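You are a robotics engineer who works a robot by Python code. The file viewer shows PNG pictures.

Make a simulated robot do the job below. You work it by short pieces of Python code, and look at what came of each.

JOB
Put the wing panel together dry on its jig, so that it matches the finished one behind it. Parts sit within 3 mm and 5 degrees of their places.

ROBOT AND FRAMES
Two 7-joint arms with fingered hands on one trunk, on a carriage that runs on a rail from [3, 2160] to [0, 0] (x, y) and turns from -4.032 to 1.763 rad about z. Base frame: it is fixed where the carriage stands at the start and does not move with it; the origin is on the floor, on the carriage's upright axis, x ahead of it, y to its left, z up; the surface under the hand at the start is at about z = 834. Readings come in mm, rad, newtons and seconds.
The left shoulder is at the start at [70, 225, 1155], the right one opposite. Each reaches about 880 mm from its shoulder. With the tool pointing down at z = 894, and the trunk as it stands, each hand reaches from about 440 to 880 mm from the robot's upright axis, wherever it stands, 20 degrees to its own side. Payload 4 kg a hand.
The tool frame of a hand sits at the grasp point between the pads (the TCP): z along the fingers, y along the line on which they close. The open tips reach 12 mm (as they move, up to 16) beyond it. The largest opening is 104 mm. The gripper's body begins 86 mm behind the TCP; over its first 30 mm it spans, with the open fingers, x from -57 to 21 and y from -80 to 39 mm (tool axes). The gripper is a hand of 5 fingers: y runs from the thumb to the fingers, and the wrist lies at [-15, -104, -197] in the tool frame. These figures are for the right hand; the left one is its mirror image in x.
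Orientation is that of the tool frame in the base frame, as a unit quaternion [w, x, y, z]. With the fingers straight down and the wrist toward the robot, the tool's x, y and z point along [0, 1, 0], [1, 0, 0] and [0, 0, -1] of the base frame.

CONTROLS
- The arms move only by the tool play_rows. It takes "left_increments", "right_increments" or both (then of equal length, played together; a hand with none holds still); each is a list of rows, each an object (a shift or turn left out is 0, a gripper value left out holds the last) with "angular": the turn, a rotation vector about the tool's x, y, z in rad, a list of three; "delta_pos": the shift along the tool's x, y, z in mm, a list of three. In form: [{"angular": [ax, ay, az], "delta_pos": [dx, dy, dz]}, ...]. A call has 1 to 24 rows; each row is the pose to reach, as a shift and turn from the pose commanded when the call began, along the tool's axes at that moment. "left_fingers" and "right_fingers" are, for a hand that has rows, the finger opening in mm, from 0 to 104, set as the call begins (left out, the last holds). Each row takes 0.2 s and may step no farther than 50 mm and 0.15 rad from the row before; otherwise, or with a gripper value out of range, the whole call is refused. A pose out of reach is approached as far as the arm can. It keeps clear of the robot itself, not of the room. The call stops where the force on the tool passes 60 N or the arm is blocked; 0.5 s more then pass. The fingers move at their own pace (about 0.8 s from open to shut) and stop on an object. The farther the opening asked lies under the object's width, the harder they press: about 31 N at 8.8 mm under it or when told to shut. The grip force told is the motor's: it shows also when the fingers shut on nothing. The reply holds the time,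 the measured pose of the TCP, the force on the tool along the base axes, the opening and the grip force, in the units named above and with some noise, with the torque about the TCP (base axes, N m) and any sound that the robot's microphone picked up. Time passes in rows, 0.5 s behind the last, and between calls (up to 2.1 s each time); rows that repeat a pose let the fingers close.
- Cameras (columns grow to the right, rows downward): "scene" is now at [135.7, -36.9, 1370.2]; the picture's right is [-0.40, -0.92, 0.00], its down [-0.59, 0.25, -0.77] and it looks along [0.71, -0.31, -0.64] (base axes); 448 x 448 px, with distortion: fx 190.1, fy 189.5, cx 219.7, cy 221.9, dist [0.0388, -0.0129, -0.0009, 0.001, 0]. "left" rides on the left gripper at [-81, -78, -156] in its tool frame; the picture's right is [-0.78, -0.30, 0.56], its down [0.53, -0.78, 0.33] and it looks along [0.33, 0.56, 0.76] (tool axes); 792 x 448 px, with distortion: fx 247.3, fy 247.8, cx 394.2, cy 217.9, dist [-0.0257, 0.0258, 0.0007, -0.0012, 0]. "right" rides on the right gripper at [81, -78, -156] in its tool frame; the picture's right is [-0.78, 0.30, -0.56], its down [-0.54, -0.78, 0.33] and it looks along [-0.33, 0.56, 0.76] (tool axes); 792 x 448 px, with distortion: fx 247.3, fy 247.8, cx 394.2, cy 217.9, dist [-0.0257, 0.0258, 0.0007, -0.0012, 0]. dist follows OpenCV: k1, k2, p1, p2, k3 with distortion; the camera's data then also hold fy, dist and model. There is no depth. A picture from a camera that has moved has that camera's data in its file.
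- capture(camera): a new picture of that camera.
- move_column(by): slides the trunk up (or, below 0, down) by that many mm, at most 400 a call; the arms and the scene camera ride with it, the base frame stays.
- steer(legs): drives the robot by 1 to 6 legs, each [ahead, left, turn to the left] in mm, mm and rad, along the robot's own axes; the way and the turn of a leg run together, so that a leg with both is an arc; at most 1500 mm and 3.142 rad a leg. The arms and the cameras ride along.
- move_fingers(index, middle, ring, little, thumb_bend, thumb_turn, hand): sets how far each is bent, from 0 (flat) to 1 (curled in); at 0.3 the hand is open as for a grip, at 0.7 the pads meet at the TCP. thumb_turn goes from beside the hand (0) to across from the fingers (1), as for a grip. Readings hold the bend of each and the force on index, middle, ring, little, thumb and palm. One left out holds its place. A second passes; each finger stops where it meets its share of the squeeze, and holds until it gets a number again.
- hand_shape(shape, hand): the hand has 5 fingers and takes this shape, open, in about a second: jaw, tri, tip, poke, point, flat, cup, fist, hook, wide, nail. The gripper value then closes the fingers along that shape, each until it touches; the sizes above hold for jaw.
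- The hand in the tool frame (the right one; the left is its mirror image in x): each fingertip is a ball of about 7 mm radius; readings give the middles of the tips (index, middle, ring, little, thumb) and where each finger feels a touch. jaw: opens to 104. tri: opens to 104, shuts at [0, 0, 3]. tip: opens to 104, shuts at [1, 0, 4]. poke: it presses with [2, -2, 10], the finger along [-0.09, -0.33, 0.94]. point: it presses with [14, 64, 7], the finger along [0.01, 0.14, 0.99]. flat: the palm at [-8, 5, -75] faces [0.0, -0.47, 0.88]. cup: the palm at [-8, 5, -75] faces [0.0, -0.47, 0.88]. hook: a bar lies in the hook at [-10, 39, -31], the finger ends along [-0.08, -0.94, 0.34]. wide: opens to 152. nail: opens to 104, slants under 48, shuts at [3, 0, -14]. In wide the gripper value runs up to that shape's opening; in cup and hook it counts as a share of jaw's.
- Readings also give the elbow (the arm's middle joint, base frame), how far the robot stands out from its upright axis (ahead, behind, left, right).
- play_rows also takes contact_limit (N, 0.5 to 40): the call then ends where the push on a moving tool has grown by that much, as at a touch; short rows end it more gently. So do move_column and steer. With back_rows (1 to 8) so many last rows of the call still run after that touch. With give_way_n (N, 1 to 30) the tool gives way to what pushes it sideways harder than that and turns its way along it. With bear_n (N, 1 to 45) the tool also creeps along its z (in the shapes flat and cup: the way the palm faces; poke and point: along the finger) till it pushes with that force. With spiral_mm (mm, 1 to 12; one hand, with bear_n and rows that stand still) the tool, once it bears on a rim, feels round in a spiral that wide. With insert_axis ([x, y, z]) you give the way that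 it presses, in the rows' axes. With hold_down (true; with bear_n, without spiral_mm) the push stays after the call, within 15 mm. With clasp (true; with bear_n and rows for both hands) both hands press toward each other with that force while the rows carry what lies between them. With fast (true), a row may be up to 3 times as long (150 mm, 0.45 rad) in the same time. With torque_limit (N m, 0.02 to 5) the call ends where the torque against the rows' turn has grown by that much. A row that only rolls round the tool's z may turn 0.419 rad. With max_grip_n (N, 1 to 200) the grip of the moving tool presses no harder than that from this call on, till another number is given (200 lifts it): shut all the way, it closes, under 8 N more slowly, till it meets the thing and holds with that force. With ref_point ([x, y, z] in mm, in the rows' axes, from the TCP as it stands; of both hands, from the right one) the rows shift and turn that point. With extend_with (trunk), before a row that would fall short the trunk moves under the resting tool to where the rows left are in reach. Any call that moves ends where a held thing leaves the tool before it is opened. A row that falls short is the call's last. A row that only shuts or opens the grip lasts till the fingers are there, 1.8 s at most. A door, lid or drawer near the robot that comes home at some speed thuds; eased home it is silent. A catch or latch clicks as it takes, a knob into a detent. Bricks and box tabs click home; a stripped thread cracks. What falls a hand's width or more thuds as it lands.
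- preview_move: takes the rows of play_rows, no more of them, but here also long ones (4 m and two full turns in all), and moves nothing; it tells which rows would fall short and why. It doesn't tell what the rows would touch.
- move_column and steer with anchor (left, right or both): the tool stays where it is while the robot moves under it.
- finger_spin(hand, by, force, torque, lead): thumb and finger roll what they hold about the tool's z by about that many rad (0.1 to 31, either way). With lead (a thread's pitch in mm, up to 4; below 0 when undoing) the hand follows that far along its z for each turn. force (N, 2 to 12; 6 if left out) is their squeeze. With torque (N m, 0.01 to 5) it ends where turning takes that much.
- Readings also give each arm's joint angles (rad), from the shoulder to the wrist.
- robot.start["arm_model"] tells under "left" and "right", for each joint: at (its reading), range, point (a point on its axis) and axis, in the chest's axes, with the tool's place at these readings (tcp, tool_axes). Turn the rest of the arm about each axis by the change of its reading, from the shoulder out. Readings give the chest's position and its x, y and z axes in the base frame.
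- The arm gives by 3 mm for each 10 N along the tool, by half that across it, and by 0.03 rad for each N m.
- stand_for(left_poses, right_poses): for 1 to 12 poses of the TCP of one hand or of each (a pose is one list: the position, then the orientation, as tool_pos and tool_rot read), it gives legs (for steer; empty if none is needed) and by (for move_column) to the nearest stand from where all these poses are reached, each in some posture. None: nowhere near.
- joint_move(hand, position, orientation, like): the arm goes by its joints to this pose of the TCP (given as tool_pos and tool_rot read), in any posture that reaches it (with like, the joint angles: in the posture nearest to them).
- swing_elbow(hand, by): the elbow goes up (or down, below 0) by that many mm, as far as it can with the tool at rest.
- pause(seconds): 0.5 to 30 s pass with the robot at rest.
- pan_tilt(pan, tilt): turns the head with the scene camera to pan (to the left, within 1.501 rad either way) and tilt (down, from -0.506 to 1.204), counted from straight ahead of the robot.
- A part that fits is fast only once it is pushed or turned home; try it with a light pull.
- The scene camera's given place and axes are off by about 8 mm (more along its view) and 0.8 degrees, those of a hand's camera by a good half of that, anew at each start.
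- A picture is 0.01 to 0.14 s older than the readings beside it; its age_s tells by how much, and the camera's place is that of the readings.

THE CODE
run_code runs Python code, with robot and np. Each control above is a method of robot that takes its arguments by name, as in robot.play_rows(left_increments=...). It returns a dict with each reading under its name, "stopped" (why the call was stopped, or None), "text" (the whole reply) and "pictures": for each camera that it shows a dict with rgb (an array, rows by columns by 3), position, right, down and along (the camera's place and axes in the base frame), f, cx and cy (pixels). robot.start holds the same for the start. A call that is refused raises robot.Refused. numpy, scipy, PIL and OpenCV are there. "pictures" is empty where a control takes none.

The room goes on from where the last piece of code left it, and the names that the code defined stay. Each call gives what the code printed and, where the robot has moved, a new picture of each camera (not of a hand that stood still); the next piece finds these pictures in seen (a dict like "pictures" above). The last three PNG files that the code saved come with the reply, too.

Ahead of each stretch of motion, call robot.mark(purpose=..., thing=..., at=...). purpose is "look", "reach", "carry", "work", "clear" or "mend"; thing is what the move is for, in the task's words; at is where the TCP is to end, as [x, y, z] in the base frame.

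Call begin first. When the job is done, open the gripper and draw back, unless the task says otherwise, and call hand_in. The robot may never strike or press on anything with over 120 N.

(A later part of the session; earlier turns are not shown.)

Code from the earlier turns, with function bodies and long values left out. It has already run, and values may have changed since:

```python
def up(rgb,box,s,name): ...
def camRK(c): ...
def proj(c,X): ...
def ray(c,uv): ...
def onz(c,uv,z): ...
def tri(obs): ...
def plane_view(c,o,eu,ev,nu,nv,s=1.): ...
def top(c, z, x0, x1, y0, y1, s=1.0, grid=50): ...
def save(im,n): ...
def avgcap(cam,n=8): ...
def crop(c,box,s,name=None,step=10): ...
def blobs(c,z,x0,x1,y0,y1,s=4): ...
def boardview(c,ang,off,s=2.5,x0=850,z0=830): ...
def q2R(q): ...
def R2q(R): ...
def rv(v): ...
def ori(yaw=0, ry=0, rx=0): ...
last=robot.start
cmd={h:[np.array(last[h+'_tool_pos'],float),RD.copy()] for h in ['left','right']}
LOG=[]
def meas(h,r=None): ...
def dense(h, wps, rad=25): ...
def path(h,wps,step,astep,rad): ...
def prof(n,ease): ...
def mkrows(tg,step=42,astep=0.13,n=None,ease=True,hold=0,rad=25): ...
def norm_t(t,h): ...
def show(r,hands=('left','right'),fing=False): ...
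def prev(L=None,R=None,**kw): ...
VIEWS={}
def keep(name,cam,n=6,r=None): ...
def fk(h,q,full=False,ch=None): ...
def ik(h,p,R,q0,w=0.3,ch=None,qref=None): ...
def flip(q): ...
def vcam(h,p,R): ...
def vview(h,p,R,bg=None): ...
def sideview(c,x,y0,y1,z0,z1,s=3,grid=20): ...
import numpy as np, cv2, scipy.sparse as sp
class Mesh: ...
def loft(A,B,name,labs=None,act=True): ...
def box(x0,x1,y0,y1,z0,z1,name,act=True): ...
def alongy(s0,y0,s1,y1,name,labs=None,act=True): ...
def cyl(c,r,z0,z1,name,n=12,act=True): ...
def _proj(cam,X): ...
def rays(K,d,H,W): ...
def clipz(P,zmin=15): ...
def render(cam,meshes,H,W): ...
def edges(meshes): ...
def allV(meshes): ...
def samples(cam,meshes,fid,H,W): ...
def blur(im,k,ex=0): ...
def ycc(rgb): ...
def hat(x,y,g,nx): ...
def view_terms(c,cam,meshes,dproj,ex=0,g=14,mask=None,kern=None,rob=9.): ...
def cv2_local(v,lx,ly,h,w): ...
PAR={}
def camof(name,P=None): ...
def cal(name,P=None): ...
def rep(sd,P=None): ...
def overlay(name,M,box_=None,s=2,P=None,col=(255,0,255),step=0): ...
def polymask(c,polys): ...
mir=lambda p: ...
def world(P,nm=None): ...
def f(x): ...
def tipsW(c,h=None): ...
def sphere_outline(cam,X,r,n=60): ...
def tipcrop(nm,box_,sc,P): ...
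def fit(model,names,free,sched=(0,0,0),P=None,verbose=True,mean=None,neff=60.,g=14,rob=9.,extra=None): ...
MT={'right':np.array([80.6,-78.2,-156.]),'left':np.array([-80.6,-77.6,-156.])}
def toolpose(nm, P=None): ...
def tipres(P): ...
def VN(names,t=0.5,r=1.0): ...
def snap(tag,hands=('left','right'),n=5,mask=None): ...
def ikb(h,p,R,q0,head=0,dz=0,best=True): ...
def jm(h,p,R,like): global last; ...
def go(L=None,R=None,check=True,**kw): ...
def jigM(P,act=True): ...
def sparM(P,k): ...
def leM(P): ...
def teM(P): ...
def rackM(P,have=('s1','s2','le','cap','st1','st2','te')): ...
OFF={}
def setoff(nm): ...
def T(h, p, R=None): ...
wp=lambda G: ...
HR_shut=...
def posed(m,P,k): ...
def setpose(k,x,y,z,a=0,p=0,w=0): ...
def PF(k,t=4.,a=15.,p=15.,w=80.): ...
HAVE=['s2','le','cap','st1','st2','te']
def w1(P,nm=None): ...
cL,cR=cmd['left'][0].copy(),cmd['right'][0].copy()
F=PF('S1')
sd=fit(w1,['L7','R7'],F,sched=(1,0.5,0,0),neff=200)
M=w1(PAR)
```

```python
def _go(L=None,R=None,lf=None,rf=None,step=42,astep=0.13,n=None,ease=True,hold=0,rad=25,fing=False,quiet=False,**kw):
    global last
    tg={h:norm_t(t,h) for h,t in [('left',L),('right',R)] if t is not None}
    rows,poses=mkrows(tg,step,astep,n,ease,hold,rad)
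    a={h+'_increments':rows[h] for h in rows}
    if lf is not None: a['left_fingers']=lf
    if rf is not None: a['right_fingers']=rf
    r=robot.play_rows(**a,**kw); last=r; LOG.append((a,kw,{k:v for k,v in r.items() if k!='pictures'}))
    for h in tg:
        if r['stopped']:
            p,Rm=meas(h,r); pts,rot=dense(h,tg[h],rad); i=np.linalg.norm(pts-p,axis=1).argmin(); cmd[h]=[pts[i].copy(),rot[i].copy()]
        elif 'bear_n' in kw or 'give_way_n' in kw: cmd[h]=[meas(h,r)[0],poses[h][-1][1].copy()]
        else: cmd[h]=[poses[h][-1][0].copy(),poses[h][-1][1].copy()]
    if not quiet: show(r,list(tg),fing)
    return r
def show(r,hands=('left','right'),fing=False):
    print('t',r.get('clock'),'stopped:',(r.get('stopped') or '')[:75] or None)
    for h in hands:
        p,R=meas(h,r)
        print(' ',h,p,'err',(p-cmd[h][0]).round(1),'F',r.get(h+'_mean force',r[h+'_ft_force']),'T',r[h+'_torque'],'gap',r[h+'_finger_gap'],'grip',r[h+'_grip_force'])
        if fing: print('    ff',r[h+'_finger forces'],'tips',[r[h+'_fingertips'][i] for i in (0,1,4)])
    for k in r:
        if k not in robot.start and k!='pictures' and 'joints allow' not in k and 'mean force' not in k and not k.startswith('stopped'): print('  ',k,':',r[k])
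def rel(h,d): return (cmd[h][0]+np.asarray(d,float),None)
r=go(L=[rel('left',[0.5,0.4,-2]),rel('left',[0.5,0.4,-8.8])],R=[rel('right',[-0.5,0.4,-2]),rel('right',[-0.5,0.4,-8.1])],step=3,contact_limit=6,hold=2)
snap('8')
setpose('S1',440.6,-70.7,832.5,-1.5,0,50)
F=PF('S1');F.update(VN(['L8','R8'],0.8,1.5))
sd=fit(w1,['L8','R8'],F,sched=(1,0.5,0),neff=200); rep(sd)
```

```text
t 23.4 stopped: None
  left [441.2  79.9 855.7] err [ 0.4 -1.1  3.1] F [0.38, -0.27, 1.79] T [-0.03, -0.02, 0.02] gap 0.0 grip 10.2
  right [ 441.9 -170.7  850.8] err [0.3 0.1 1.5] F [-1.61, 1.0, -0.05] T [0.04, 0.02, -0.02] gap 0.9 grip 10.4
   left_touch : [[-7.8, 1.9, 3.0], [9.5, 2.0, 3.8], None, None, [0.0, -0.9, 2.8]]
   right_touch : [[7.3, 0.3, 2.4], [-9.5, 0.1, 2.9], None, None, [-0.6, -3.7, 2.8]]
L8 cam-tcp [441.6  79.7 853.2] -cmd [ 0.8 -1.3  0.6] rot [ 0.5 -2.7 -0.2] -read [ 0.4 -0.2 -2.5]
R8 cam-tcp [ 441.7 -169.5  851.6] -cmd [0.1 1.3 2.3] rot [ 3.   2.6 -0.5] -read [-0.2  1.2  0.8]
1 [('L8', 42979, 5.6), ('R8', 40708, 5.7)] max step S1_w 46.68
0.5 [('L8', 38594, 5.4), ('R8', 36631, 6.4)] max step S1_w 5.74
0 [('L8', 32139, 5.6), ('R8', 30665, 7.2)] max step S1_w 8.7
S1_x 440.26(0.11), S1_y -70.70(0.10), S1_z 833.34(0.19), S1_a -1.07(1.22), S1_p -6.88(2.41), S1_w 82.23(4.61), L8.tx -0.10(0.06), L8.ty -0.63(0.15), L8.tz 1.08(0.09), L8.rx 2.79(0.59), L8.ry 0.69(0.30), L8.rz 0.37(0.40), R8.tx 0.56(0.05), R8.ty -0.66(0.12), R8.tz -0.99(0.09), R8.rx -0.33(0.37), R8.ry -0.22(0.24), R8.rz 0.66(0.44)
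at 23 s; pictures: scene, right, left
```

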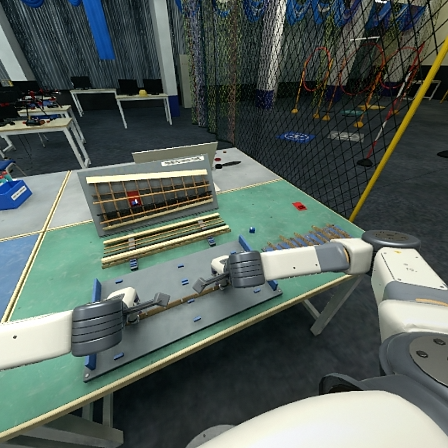

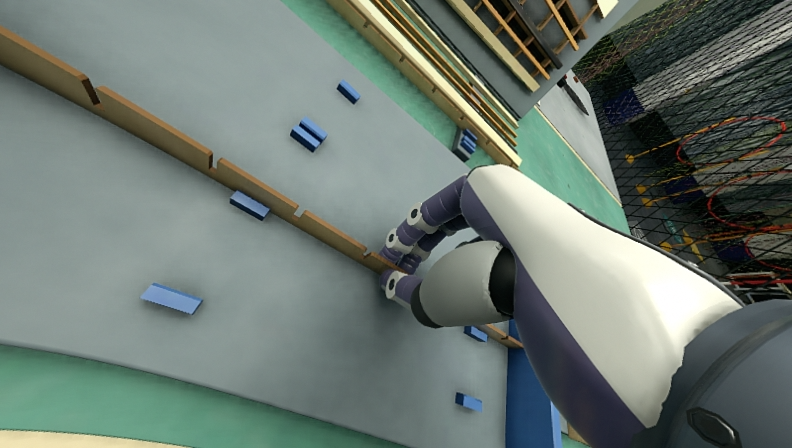

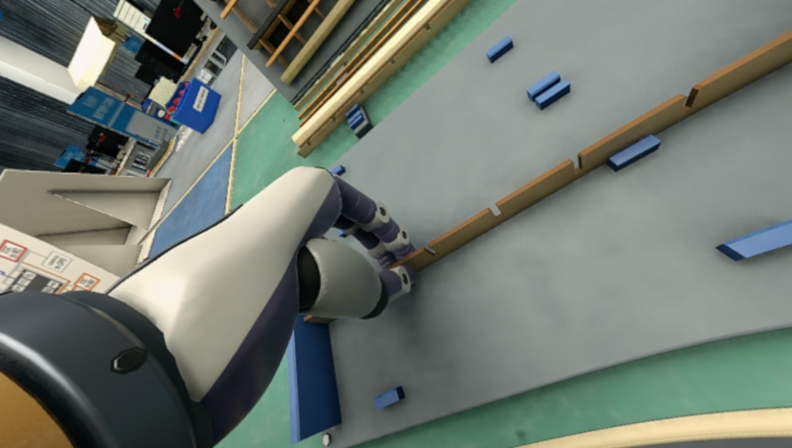

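```python
r=go(L=rel('left',[0,0,0]),R=rel('right',[0,0,-2.2]),n=2,hold=1,contact_limit=6)
robot.mark(purpose='clear',thing='main spar',at=(cmd['right'][0]).tolist())
r=go(L=rel('left',[0,0,0]),R=rel('right',[0,0,0]),lf=7.5,rf=7.5,n=1,fing=True)
o8=ori(0,-8)
WL=[rel('left',[0,0,32]),([600,48,890],o8),([674,39,872],o8)]
WR=[rel('right',[0,0,34]),([600,-179,890],o8),([674,-181,872],o8)]
prev(L=WL,R=WR)
```

```text
t 24.2 stopped: None
  left [440.9  79.9 855.4] err [ 0.1 -1.1  2.8] F [0.5, -0.8, 2.1] T [0.0, 0.0, -0.03] gap 0.0 grip 10.0
  right [ 440.9 -170.4  849.3] err [-0.7  0.4  2.2] F [-1.6, 0.3, 2.7] T [0.0, 0.0, 0.0] gap 1.1 grip 10.3
   left_touch : [[-8.1, 2.3, 3.2], [8.1, 1.6, 3.6], None, None, [-0.5, -0.8, 3.7]]
   right_touch : [[8.6, -0.3, 3.7], [-9.5, -0.1, 3.5], None, None, [0.4, -2.4, 3.7]]
t 25.6 stopped: None
  left [441.   82.1 853.1] err [0.2 1.1 0.5] F [0.21, -0.19, 0.43] T [0.02, 0.01, 0.0] gap 5.8 grip 0.1
    ff [0.0, 0.0, 0.1, 0.0, 0.0, 0.0] tips [[-9.2, 9.6, 3.9], [8.9, 10.8, 3.5], [0.5, -11.1, 3.8]]
  right [ 441.7 -171.3  847.8] err [ 0.1 -0.5  0.7] F [-0.54, 0.29, 1.17] T [0.01, -0.01, -0.01] gap 6.7 grip 0.0
    ff [0.0, 0.1, 0.1, 0.0, 0.1, 0.0] tips [[9.0, 10.4, 4.0], [-9.0, 10.4, 3.3], [-0.4, -11.4, 3.7]]
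9 rows: every row is in reach
left fingertips at the last pose, as now bent (base frame): [[685.0, 30.0, 871.0], [686.0, 48.0, 871.0], [659.0, 64.0, 931.0], [658.0, 76.0, 936.0], [664.0, 39.0, 869.0]]
right fingertips at the last pose, as now bent (base frame): [[685.0, -173.0, 870.0], [685.0, -190.0, 870.0], [660.0, -206.0, 932.0], [657.0, -217.0, 937.0], [664.0, -181.0, 868.0]]
at 26 s; pictures: scene, right, left
```

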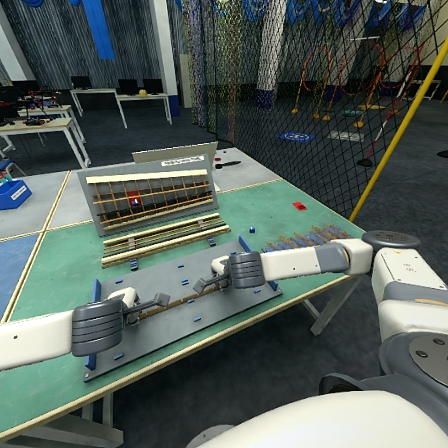

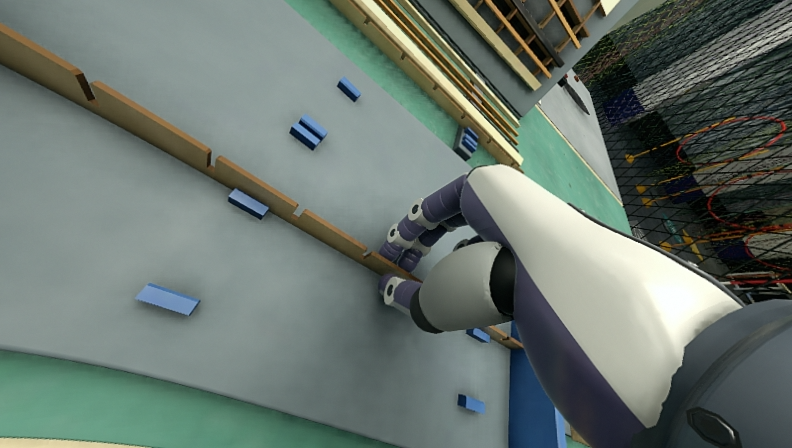

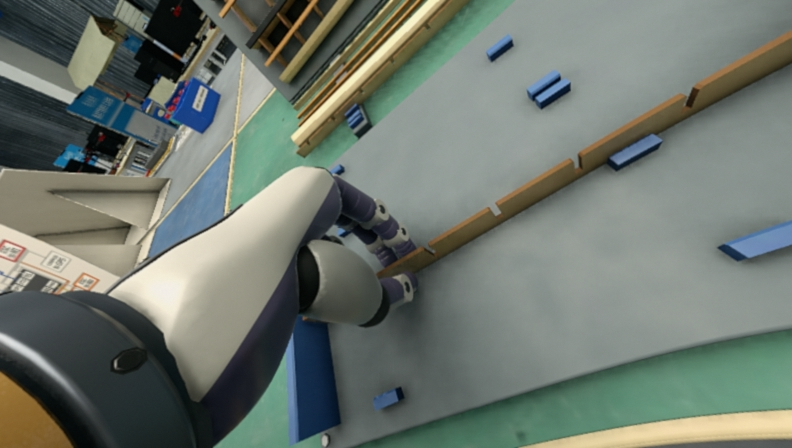

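```python
S8=keep('S8','scene')
im=crop(S8,(110,240,270,340),9)
for h in ['left','right']:
    p,R=meas(h); q=proj(S8,p+R@MT[h]); print(q); cv2.circle(im,tuple(np.int32((q-[110,240])*9)),4,(255,0,255),-1)
save(im,'a.png')
```

```text
[156.81  300.659]
[200.814 284.696]
at 26 s; pictures: a.png
```

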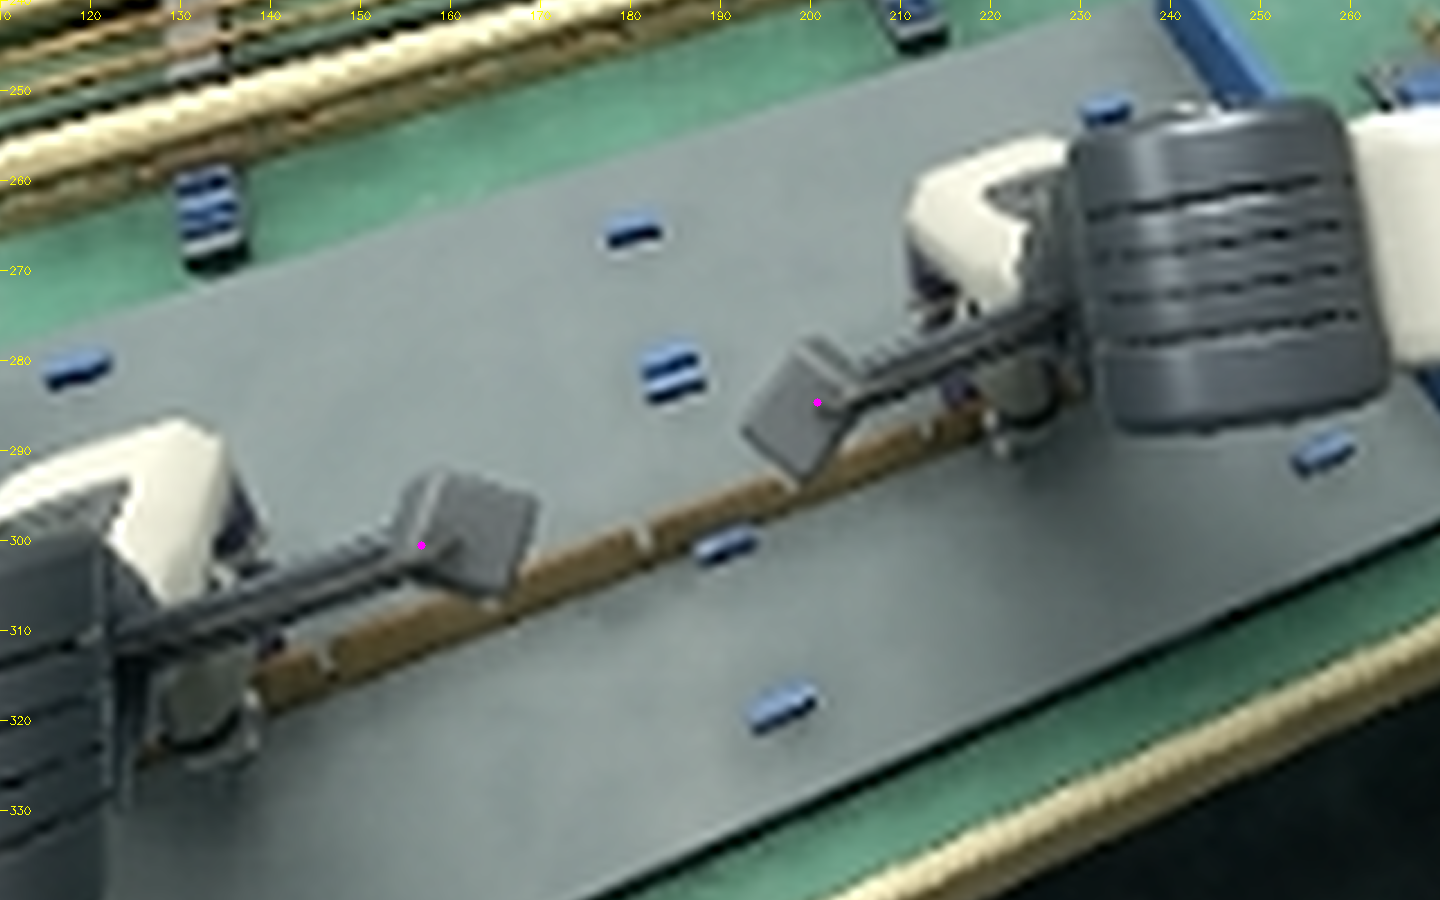

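```python
robot.mark(purpose='reach',thing='rear spar',at=[674,-181,872])
r=go(L=WL,R=WR,step=36)
snap('9')
setpose('S1',440.6,-70.7,832.3,-1.5,0,0)
F=VN(['L9','R9'],0.8,1.5); F.update(xs2=1,sy2=1,lex0=.5,lemr=1,lemt=1,lezr=1,lezt=1,len0=.5)
sd=fit(w1,['L9','R9'],F,sched=(0.5,0,0),neff=200,verbose=2); rep(sd)
for nm in ['L9','R9']: setoff(nm); print(nm,toolpose(nm)[0].round(1),OFF[VIEWS[nm]['cam']][0].round(1))
```

```text
t 28.2 stopped: None
  left [674.1  37.8 872.3] err [ 0.1 -1.2  0.3] F [-0.1, 0.5, -0.2] T [-0.02, 0.03, -0.02] gap 5.8 grip 0.1
  right [ 675.6 -179.3  871.5] err [ 1.6  1.7 -0.5] F [-0.6, 0.4, 0.4] T [-0.02, 0.01, 0.01] gap 7.3 grip 0.1
L9 cam-tcp [674.9  38.5 873.8] -cmd [ 0.9 -0.5  1.8] rot [4.7 0.6 1.6] -read [0.8 0.7 1.5]
R9 cam-tcp [ 675.6 -179.8  870.8] -cmd [ 1.6  1.2 -1.2] rot [3.8 0.5 1.4] -read [-0.  -0.5 -0.7]
0 [('L9', 51356, 5.8), ('R9', 51356, 7.4)] max step R9.ry 1.66
0 [('L9', 51390, 5.7), ('R9', 51395, 6.0)] max step R9.ry 0.57
L9.tx 0.42(0.10), L9.ty -0.71(0.21), L9.tz -0.45(0.15), L9.rx -0.98(0.55), L9.ry 1.24(0.63), L9.rz -3.40(0.45), R9.tx 1.25(0.07), R9.ty -0.02(0.09), R9.tz 1.22(0.10), R9.rx 0.29(0.36), R9.ry 3.98(0.44), R9.rz 0.61(0.31), xs2 675.19(0.04), sy2 -70.53(0.12), lex0 693.90(0.12), lemr 5.44(0.59), lemt -0.60(0.59), lezr 16.10(0.83), lezt 8.94(0.83), len0 9.00(0.19)
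L9 [675.5  37.3 873.2] [ 1.5 -1.7  1.2]
R9 [ 676.3 -179.7  871.7] [ 2.3  1.3 -0.3]
at 28 s; pictures: scene, right, left
```

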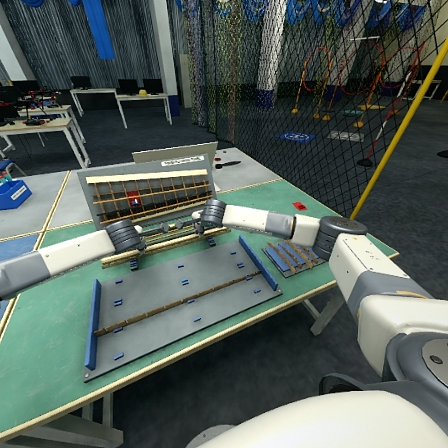

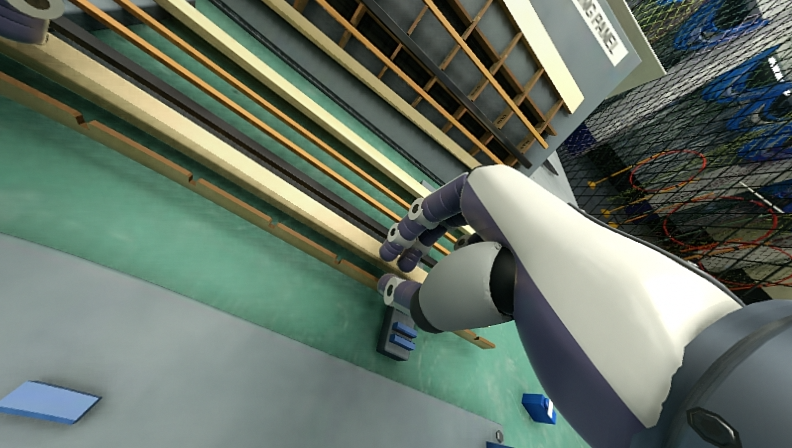

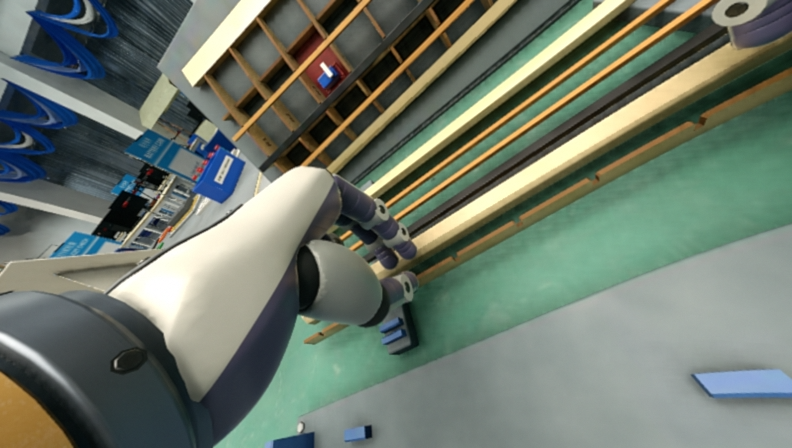

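```python
robot.mark(purpose='reach',thing='rear spar',at=[674.6,-181,846])
tl=T('left',[674.8,39,846.2],o8);tr=T('right',[674.6,-181,846.2],o8)
r=go(L=[(tl[0]+[0,0,15],o8),tl],R=[(tr[0]+[0,0,15],o8),tr],step=6,contact_limit=4)
if not r['stopped']:
    r=go(L=rel('left',[0,0,0]),R=rel('right',[0,0,0]),lf=0,rf=0,n=1,max_grip_n=10,fing=True)
snap('10')
setpose('S2',675.2,-70.6,832.6,-1.2,0,0); HAVE=['le','cap','st1','st2','te']
def w2(P,nm=None): return jigM(P)+rackM(P,HAVE)+posed(sparM(P,1),P,'S1')+posed(sparM(P,2),P,'S2')
F=PF('S2');F.update(VN(['L10','R10'],0.8,1.5))
sd=fit(w2,['L10','R10'],F,sched=(0.5,0,0),neff=200,verbose=2); rep(sd)
for nm in ['L10','R10']: setoff(nm); print(nm,toolpose(nm)[0].round(1),OFF[VIEWS[nm]['cam']][0].round(1))
```

```text
t 29.9 stopped: None
  left [674.3  39.3 846.4] err [ 1.  -1.4  1.4] F [-0.3, 0.2, 2.2] T [0.03, -0.11, 0.0] gap 5.9 grip 0.1
  right [ 672.7 -181.6  847.6] err [0.4 0.7 1.1] F [0.0, 0.6, 0.8] T [0.01, 0.0, 0.01] gap 7.3 grip 0.0
   left_touch : [None, [8.6, 27.8, 1.7], None, None, None]
t 31.1 stopped: None
  left [673.8  41.  845.7] err [0.5 0.3 0.7] F [0.24, -0.1, 1.03] T [-0.05, -0.03, 0.04] gap 0.0 grip 10.7
    ff [7.4, 3.2, 0.0, 0.0, 10.0, 0.0] tips [[-8.4, 4.7, 4.9], [9.8, 6.0, 3.6], [0.3, -7.6, 3.0]]
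  right [ 673.1 -182.1  847.1] err [0.8 0.2 0.6] F [0.57, 0.01, 0.18] T [-0.02, -0.01, 0.03] gap 0.2 grip 10.2
    ff [4.7, 4.5, 0.0, 0.0, 8.7, 0.0] tips [[9.2, 5.8, 3.8], [-8.8, 5.8, 3.9], [-0.6, -6.4, 1.5]]
   left_touch : [[-8.9, -0.3, 5.2], [9.0, 1.2, 3.4], None, None, [-0.1, -3.0, 3.4]]
   right_touch : [[8.5, 1.0, 3.6], [-9.0, 1.0, 4.2], None, None, [-0.1, -2.1, 2.7]]
L10 cam-tcp [674.4  40.4 843.8] -cmd [ 1.1 -0.3 -1.2] rot [2.2 0.6 0.8] -read [ 0.6 -0.6 -1.9]
R10 cam-tcp [ 672.6 -182.7  846.3] -cmd [ 0.4 -0.5 -0.2] rot [ 2.9  0.6 -1.5] -read [-0.5 -0.6 -0.8]
0 [('L10', 47430, 9.5), ('R10', 46818, 9.6)] max step S2_w 36.15
0 [('L10', 47369, 8.4), ('R10', 46796, 9.1)] max step S2_p 1.67
S2_x 673.23(0.19), S2_y -70.60(0.21), S2_z 833.21(0.26), S2_a -3.18(2.07), S2_p -2.12(3.03), S2_w 174.74(8.70), L10.tx -1.54(0.09), L10.ty 0.63(0.15), L10.tz 0.18(0.16), L10.rx -1.52(0.59), L10.ry -7.48(0.65), L10.rz -4.51(0.55), R10.tx -0.90(0.08), R10.ty -0.37(0.10), R10.tz -0.03(0.12), R10.rx 1.11(0.61), R10.ry -5.36(0.54), R10.rz 1.97(0.71)
L10 [674.3  40.4 844.6] [ 1.  -0.3 -0.4]
R10 [ 672.7 -182.7  846.7] [ 0.4 -0.5  0.2]
at 31 s; pictures: scene, right, left
```

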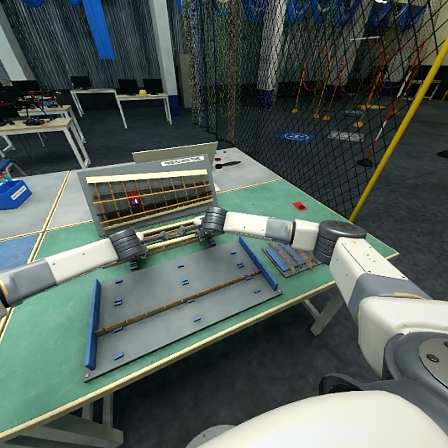

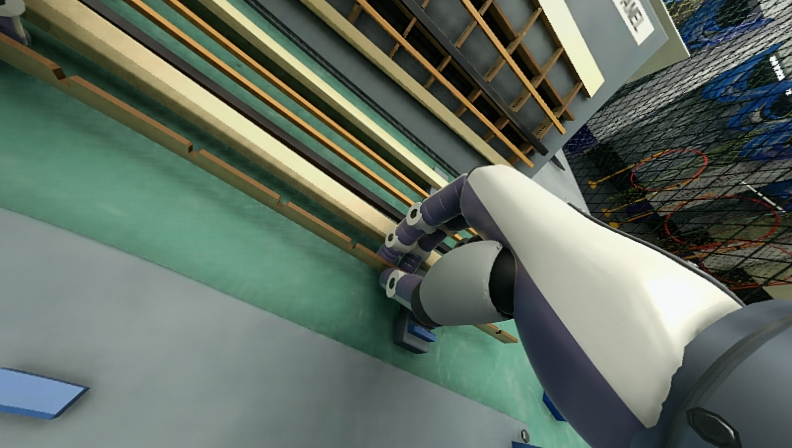

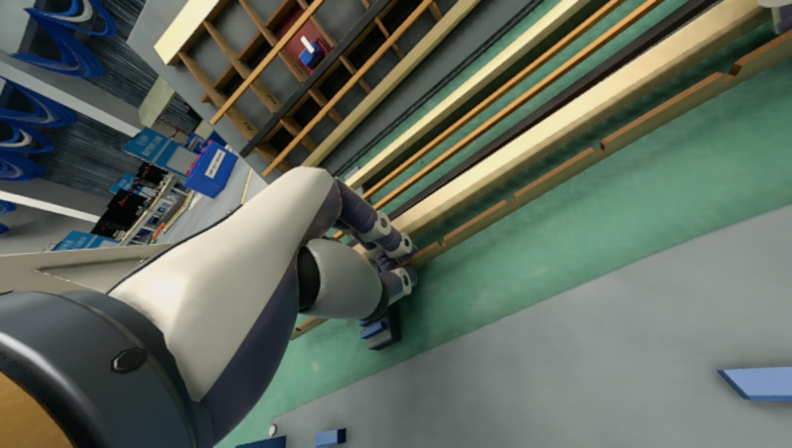

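```python
HAVE=['cap','st1','st2','te']
def leL(P): return leM(P).tf(None,[-P['lex0'],0,0])
setpose('LE',694,-71,832.6,-1.2,0,0)
def w2(P,nm=None): return jigM(P)+rackM(P,HAVE)+posed(sparM(P,1),P,'S1')+posed(sparM(P,2),P,'S2')+posed(leL(P),P,'LE')
for nm in ['L10','R10']:
    for k in VN([nm]): PAR[k]=0.
VIEWS['R10']['mask'][:55,:35]=0;VIEWS['L10']['mask'][:45,750:]=0
F=PF('S2');F.update(VN(['L10','R10'],0.8,1.5));F.update(LE_x=5,LE_a=20,LE_y=2)
sd=fit(w2,['L10','R10'],F,sched=(2,1,0.5,0,0),neff=200,verbose=2); rep(sd)
M=w2(PAR)
save(np.vstack([overlay('R10',M,(0,0,500,300),3),overlay('L10',M,(292,0,792,300),3)]),'a.png')
```

```text
0 [('L10', 45505, 5.4), ('R10', 44900, 5.8)] max step S2_w 3.59
0 [('L10', 45496, 5.3), ('R10', 44885, 5.8)] max step S2_w 1.2
S2_x 673.78(0.19), S2_y -69.75(0.21), S2_z 833.90(0.28), S2_a -2.00(1.99), S2_p -2.79(3.05), S2_w 188.03(8.82), L10.tx 0.47(0.09), L10.ty 0.05(0.12), L10.tz 0.62(0.13), L10.rx 1.84(0.52), L10.ry -1.55(0.58), L10.rz 0.49(0.51), R10.tx 0.85(0.07), R10.ty 0.59(0.08), R10.tz 1.16(0.12), R10.rx 0.88(0.48), R10.ry 2.20(0.53), R10.rz 2.68(0.53), LE_x 696.54(0.06), LE_a -12.38(0.50), LE_y -72.21(1.55)
at 31 s; pictures: a.png
```

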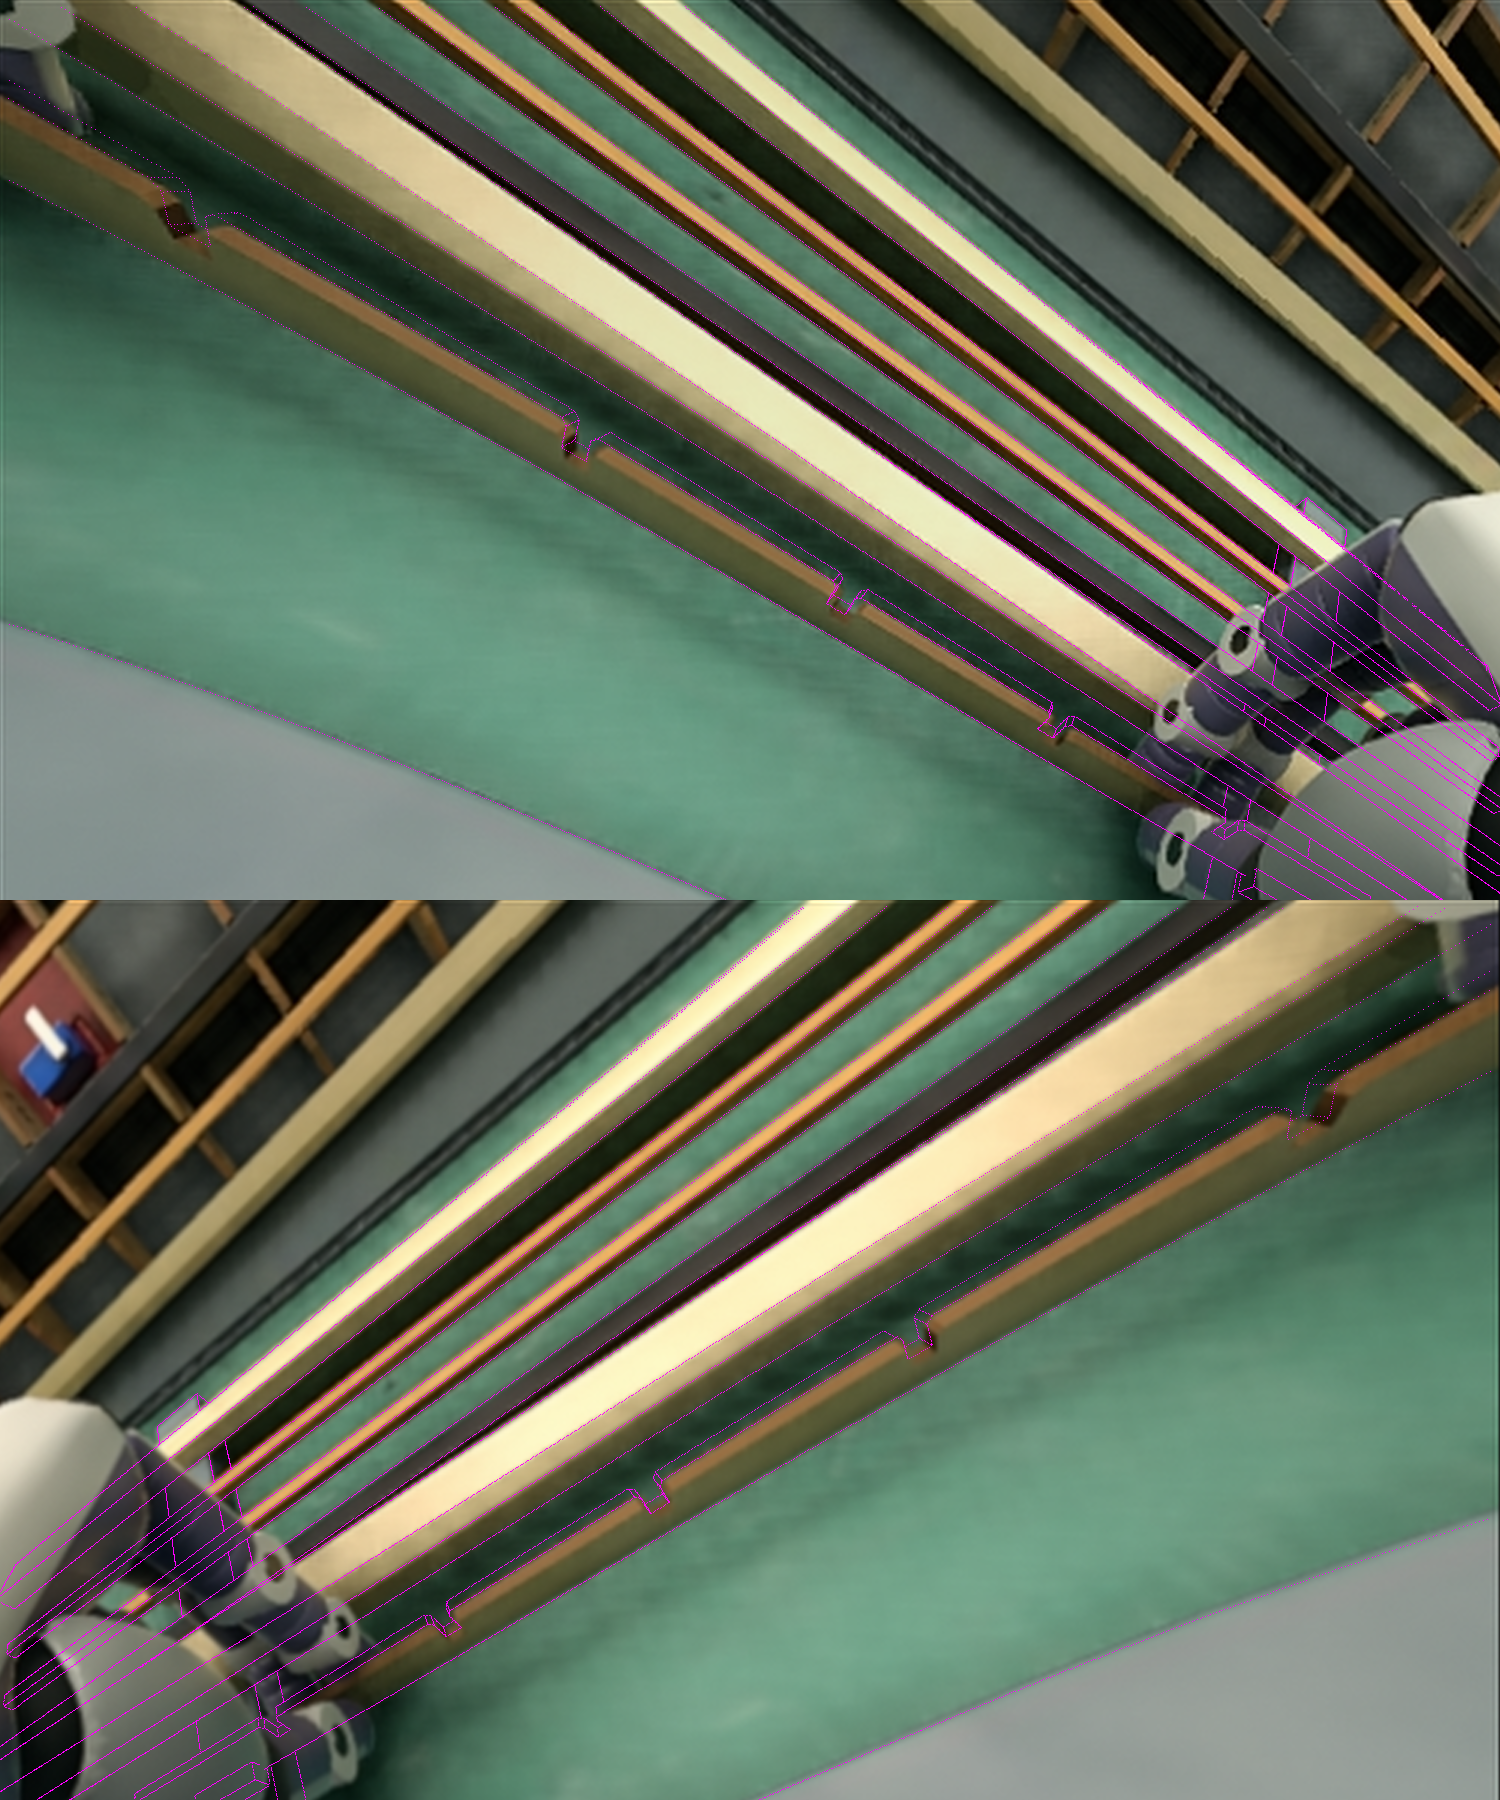

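```python
setpose('S2',674.8,-70.6,832.8,-1.2,0,-100)
F=PF('S2');F.update(VN(['L10','R10'],0.8,1.5));F.update(LE_x=1,LE_a=2)
sd=fit(w2,['L10','R10'],F,sched=(1,0.5,0,0),neff=200,verbose=2); rep(sd)
def poseM(k,P=None):
    P=P or PAR
    return np.array([P[k+'_x'],P[k+'_y'],P[k+'_z']]),rv([0,0,P[k+'_a']*1e-3])@rv([P[k+'_p']*1e-3,0,0])@rv([0,P[k+'_w']*1e-3,0])
def carryT(k,tgt,views,rot=True):
    # commands for the hands so that part k goes from its fitted pose to tgt=(x,y,z,a,p,w)
    p0,R0_=poseM(k); p1,R1_=poseM('t',dict(zip(['t_x','t_y','t_z','t_a','t_p','t_w'],tgt))); D=R1_@R0_.T; out={}
    for nm in views:
        h=VIEWS[nm]['cam']; p,R=toolpose(nm); cp,cR=VIEWS[nm]['cmd']
        out[h]=(cp+(p1+D@(p-p0))-p,D@cR if rot else cR)
    return out
jyaw=PAR['jyaw']; print(PAR['xr'],PAR['sr'],jyaw)
A2=-np.arctan(PAR['sr']*1e-3)*1e3+jyaw
t=carryT('S2',(PAR['xr'],PAR['jy'],873.5,A2,0,0),['L10','R10']); print(t)
```

```text
0 [('L10', 45813, 5.1), ('R10', 45115, 5.6)] max step R10.ry 0.68
0 [('L10', 45815, 5.0), ('R10', 45092, 5.6)] max step S2_p 0.87
S2_x 675.32(0.13), S2_y -70.24(0.14), S2_z 831.91(0.15), S2_a -3.26(1.58), S2_p -3.92(2.41), S2_w -54.85(7.42), L10.tx 0.53(0.08), L10.ty -0.04(0.12), L10.tz 0.54(0.12), L10.rx 2.15(0.51), L10.ry -1.67(0.56), L10.rz 0.53(0.49), R10.tx 0.97(0.07), R10.ty 0.77(0.08), R10.tz 0.58(0.12), R10.rx 0.01(0.45), R10.ry 0.53(0.52), R10.rz 1.66(0.48), LE_x 696.54(0.04), LE_a -12.84(0.49)
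507.05503076130236 57.60237004083068 -1.4535519372280392
{'left': (array([511.964,  39.934, 887.045]), array([[ 0.056,  0.995,  0.085],
       [ 0.998, -0.056, -0.001],
       [ 0.004,  0.085, -0.996]])), 'right': (array([ 498.596, -182.574,  887.75 ]), array([[ 0.056,  0.995,  0.085],
       [ 0.998, -0.056, -0.001],
       [ 0.004,  0.085, -0.996]]))}
at 31 s; pictures: none, as the robot has not moved
```

```python
robot.mark(purpose='carry',thing='rear spar',at=t['right'][0].tolist())
W={h:[rel(h,[0,0,14]),rel(h,[-5,0,47]),t[h]] for h in t}
r=go(L=W['left'],R=W['right'],step=30,rad=18)
snap('11')
setpose('S2',PAR['xr'],PAR['jy'],873.5,A2,0,-30)
F=PF('S2');F.update(VN(['L11','R11'],0.8,1.5));F.update(PF('S1',1,2,2,30)); F.update(xr=.3,sr=.8,jyaw=.5)
sd=fit(w2,['L11','R11'],F,sched=(1.5,1,0.5,0,0),neff=200,verbose=2); rep(sd)
M=w2(PAR)
save(np.vstack([overlay('R11',M,(0,60,560,400),2.4),overlay('L11',M,(232,60,792,400),2.4)]),'a.png')
```

```text
t 33.6 stopped: None
  left [511.8  41.1 888.3] err [-0.2  1.2  1.3] F [0.7, -1.3, -0.5] T [-0.01, 0.01, 0.04] gap 0.0 grip 10.0
  right [ 498.7 -182.8  887.9] err [ 0.1 -0.2  0.2] F [0.0, 0.7, -0.6] T [0.0, 0.0, 0.02] gap 0.1 grip 10.0
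   left_touch : [[-9.1, 0.6, 3.7], [8.8, 1.1, 3.4], None, None, [0.7, -1.6, 2.9]]
   right_touch : [[9.8, 1.4, 3.5], [-8.7, 1.0, 4.3], None, None, [0.6, -1.7, 2.7]]
L11 cam-tcp [511.4  39.2 888.8] -cmd [-0.6 -0.8  1.7] rot [ 2.4 -3.2  7.2] -read [-0.4 -1.9  0.5]
R11 cam-tcp [ 499.4 -181.8  886.8] -cmd [ 0.8  0.8 -0.9] rot [-3.6  1.8  0.2] -read [ 0.7  1.  -1.1]
0 [('L11', 40916, 5.2), ('R11', 41066, 6.0)] max step S1_w 2.28
0 [('L11', 40968, 5.1), ('R11', 41096, 5.9)] max step S1_w 2.32
S2_x 505.55(0.09), S2_y -71.01(0.09), S2_z 875.07(0.13), S2_a -54.05(0.95), S2_p 14.03(1.52), S2_w -6.63(4.99), L11.tx 1.00(0.08), L11.ty 0.24(0.15), L11.tz 0.45(0.12), L11.rx -0.02(0.44), L11.ry 2.57(0.35), L11.rz -0.59(0.48), R11.tx -0.20(0.07), R11.ty 0.04(0.11), R11.tz 0.60(0.09), R11.rx 0.58(0.33), R11.ry -3.02(0.27), R11.rz -0.83(0.42), S1_x 440.36(0.14), S1_y -70.64(0.10), S1_z 832.92(0.21), S1_a -1.66(0.53), S1_p -0.35(1.22), S1_w -1.03(5.90), xr 506.96(0.07), sr 57.59(0.67), jyaw -1.34(0.39)
at 34 s; pictures: scene, right, left, a.png
```

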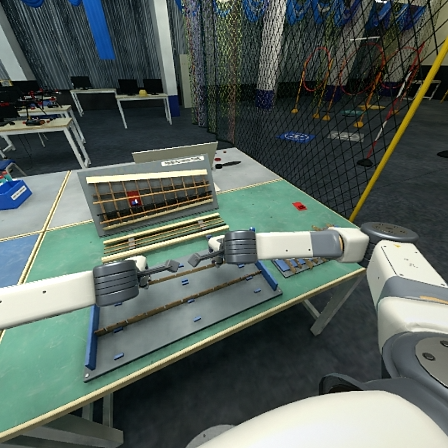

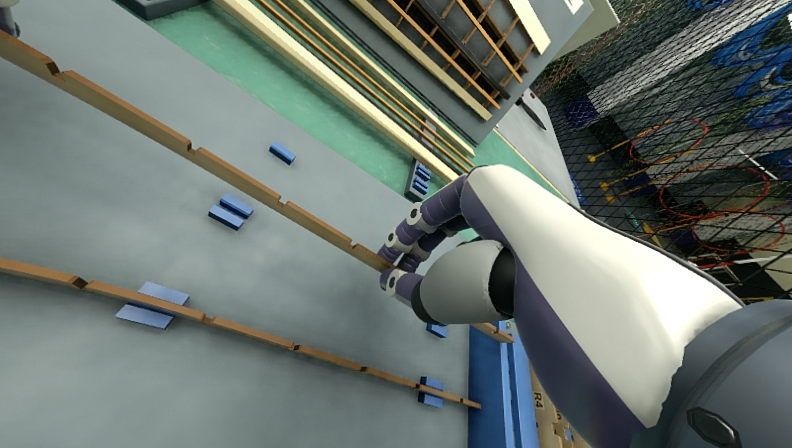

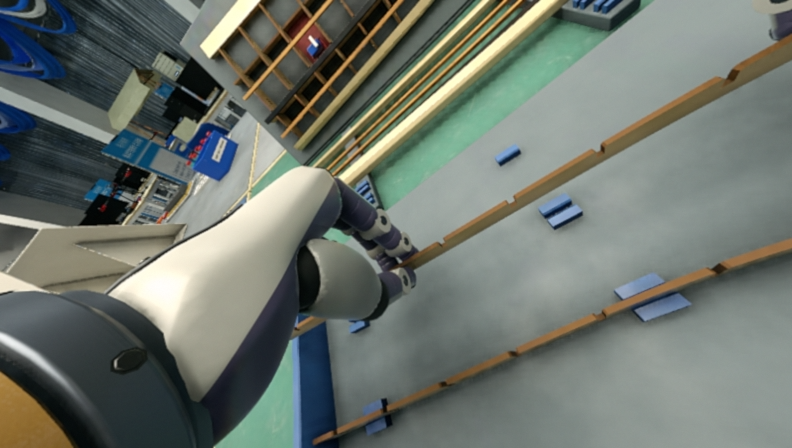

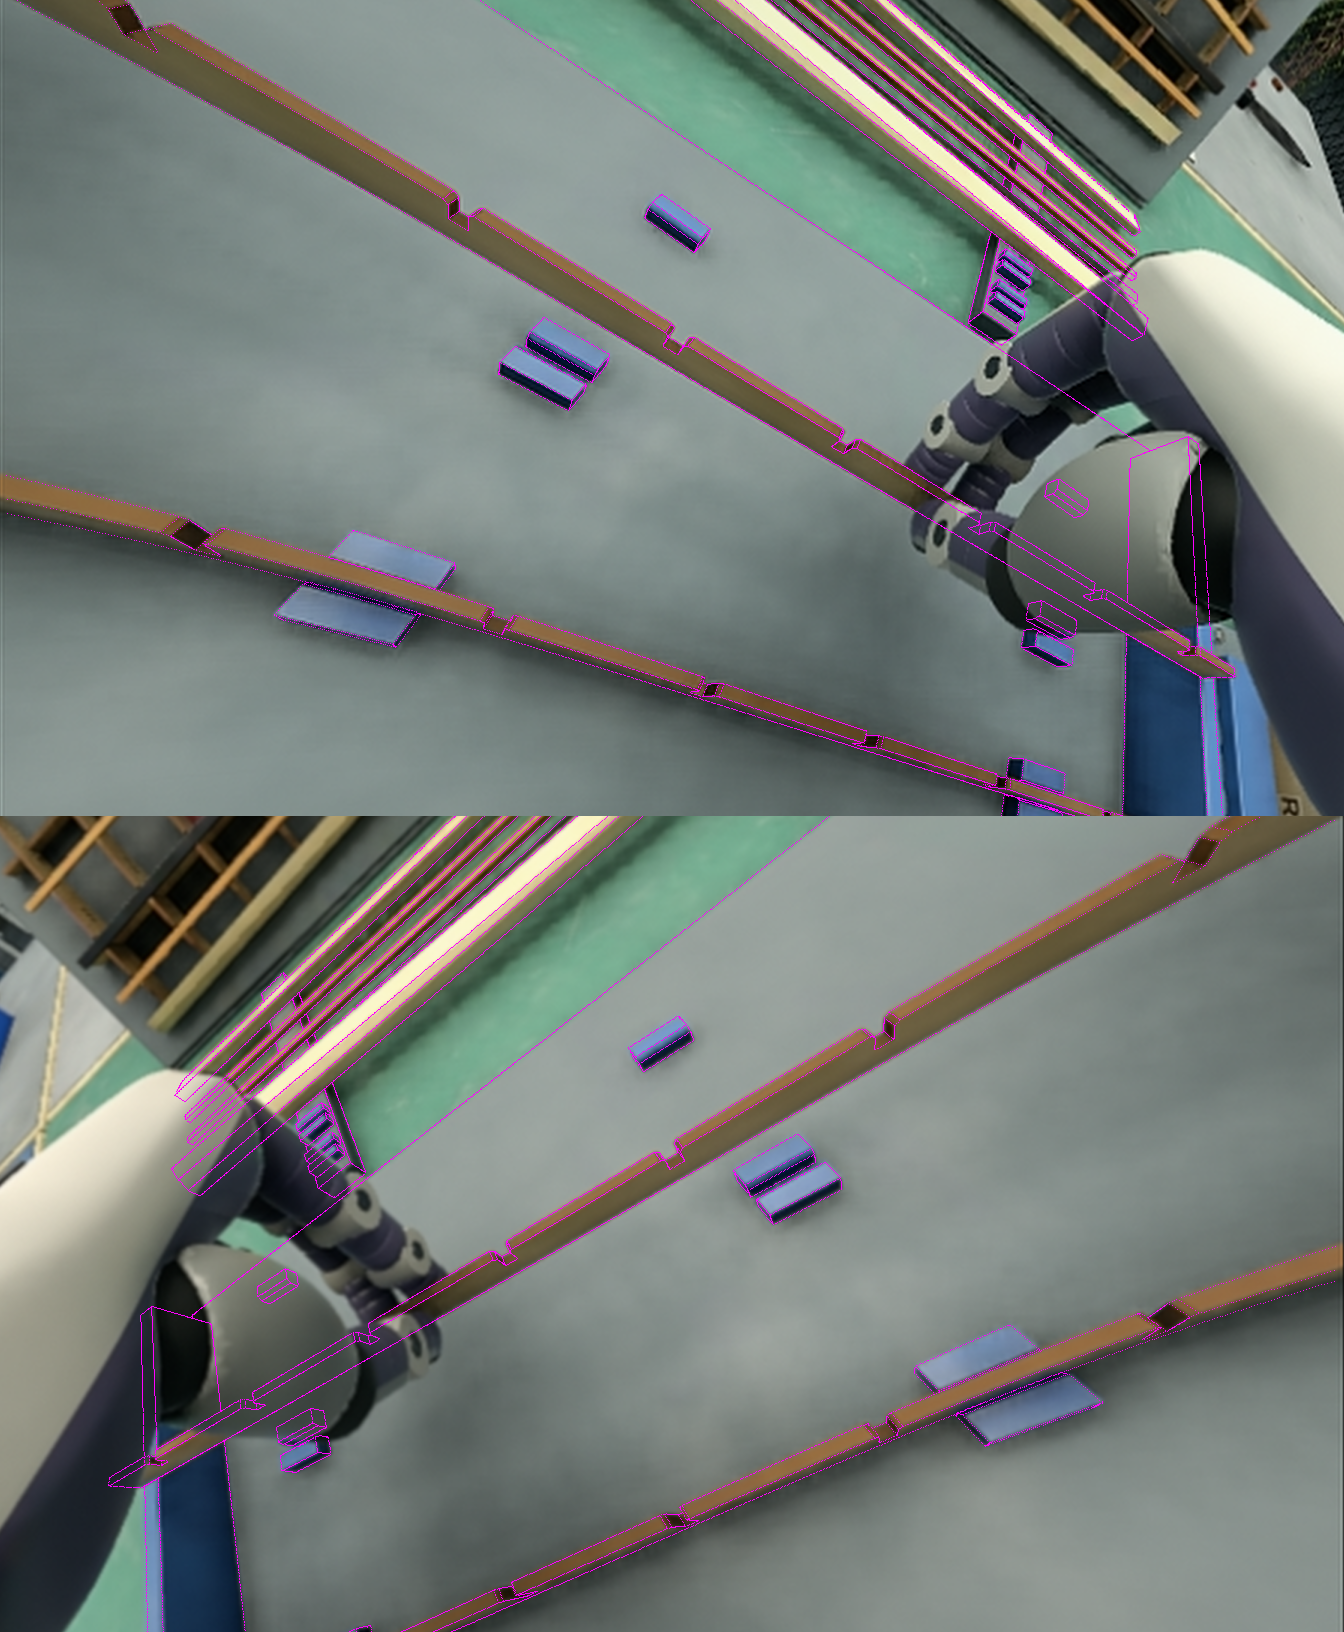

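```python
A2=-np.arctan(PAR['sr']*1e-3)*1e3+PAR['jyaw']
t1=carryT('S2',(PAR['xr'],PAR['jy'],862,A2,0,PAR['S2_w']),['L11','R11'],rot=False)
t2=carryT('S2',(PAR['xr'],PAR['jy'],831.5,A2,0,PAR['S2_w']),['L11','R11'],rot=False)
robot.mark(purpose='carry',thing='rear spar',at=t2['right'][0].tolist())
r=go(L=[t1['left'],t2['left']],R=[t1['right'],t2['right']],step=5,contact_limit=5,hold=2,rad=4)
snap('12')
z0=PAR['S2_z']+np.mean([toolpose(a+'12')[0][2]-toolpose(a+'11')[0][2] for a in 'LR']); print(z0)
setpose('S2',PAR['xr'],PAR['jy'],z0,A2,0,0)
F=PF('S2');F.update(VN(['L12','R12'],0.8,2))
sd=fit(w2,['L12','R12'],F,sched=(1,0.5,0,0),neff=200,verbose=2); rep(sd)
```

```text
t 36.5 stopped: stopped in row 12 (left hand): the force on the tool changed by as much as 
  left [512.8  40.2 846.1] err [-1.1 -0.2  0.1] F [-0.6, 0.5, 0.2] T [0.02, 0.01, 0.05] gap 0.0 grip 10.0
  right [ 501.1 -181.3  849.8] err [ 1.6  0.8 -0. ] F [0.0, 0.3, 1.0] T [-0.01, 0.01, 0.01] gap 0.1 grip 10.2
   left_touch : [[-9.1, -0.6, 4.1], [8.5, 1.7, 2.6], None, None, [0.7, -3.2, 3.6]]
   right_touch : [[9.2, 1.3, 3.3], [-8.5, 0.9, 4.3], None, None, [-1.1, -1.8, 2.3]]
L12 cam-tcp [514.8  38.7 847.5] -cmd [ 0.9 -1.6  1.4] rot [3.  0.2 7.3] -read [ 2.  -1.5  1.4]
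R12 cam-tcp [ 499.7 -181.6  848.6] -cmd [ 0.2  0.4 -1.3] rot [-2.2 -0.7 -0.3] -read [-1.4 -0.3 -1.2]
834.8128861099722
0 [('L12', 37510, 5.5), ('R12', 38426, 7.2)] max step S2_w 8.41
0 [('L12', 37540, 5.2), ('R12', 38414, 6.7)] max step S2_w 7.08
S2_x 506.28(0.13), S2_y -71.52(0.09), S2_z 834.67(0.15), S2_a -58.21(1.33), S2_p 3.29(2.20), S2_w 69.50(8.77), L12.tx -0.59(0.05), L12.ty -0.16(0.11), L12.tz 0.08(0.11), L12.rx 0.74(0.50), L12.ry 1.00(0.35), L12.rz -0.64(0.42), R12.tx 1.16(0.03), R12.ty -0.01(0.08), R12.tz -0.05(0.08), R12.rx -1.29(0.33), R12.ry 1.47(0.23), R12.rz -0.33(0.30)
at 37 s; pictures: scene, right, left
```

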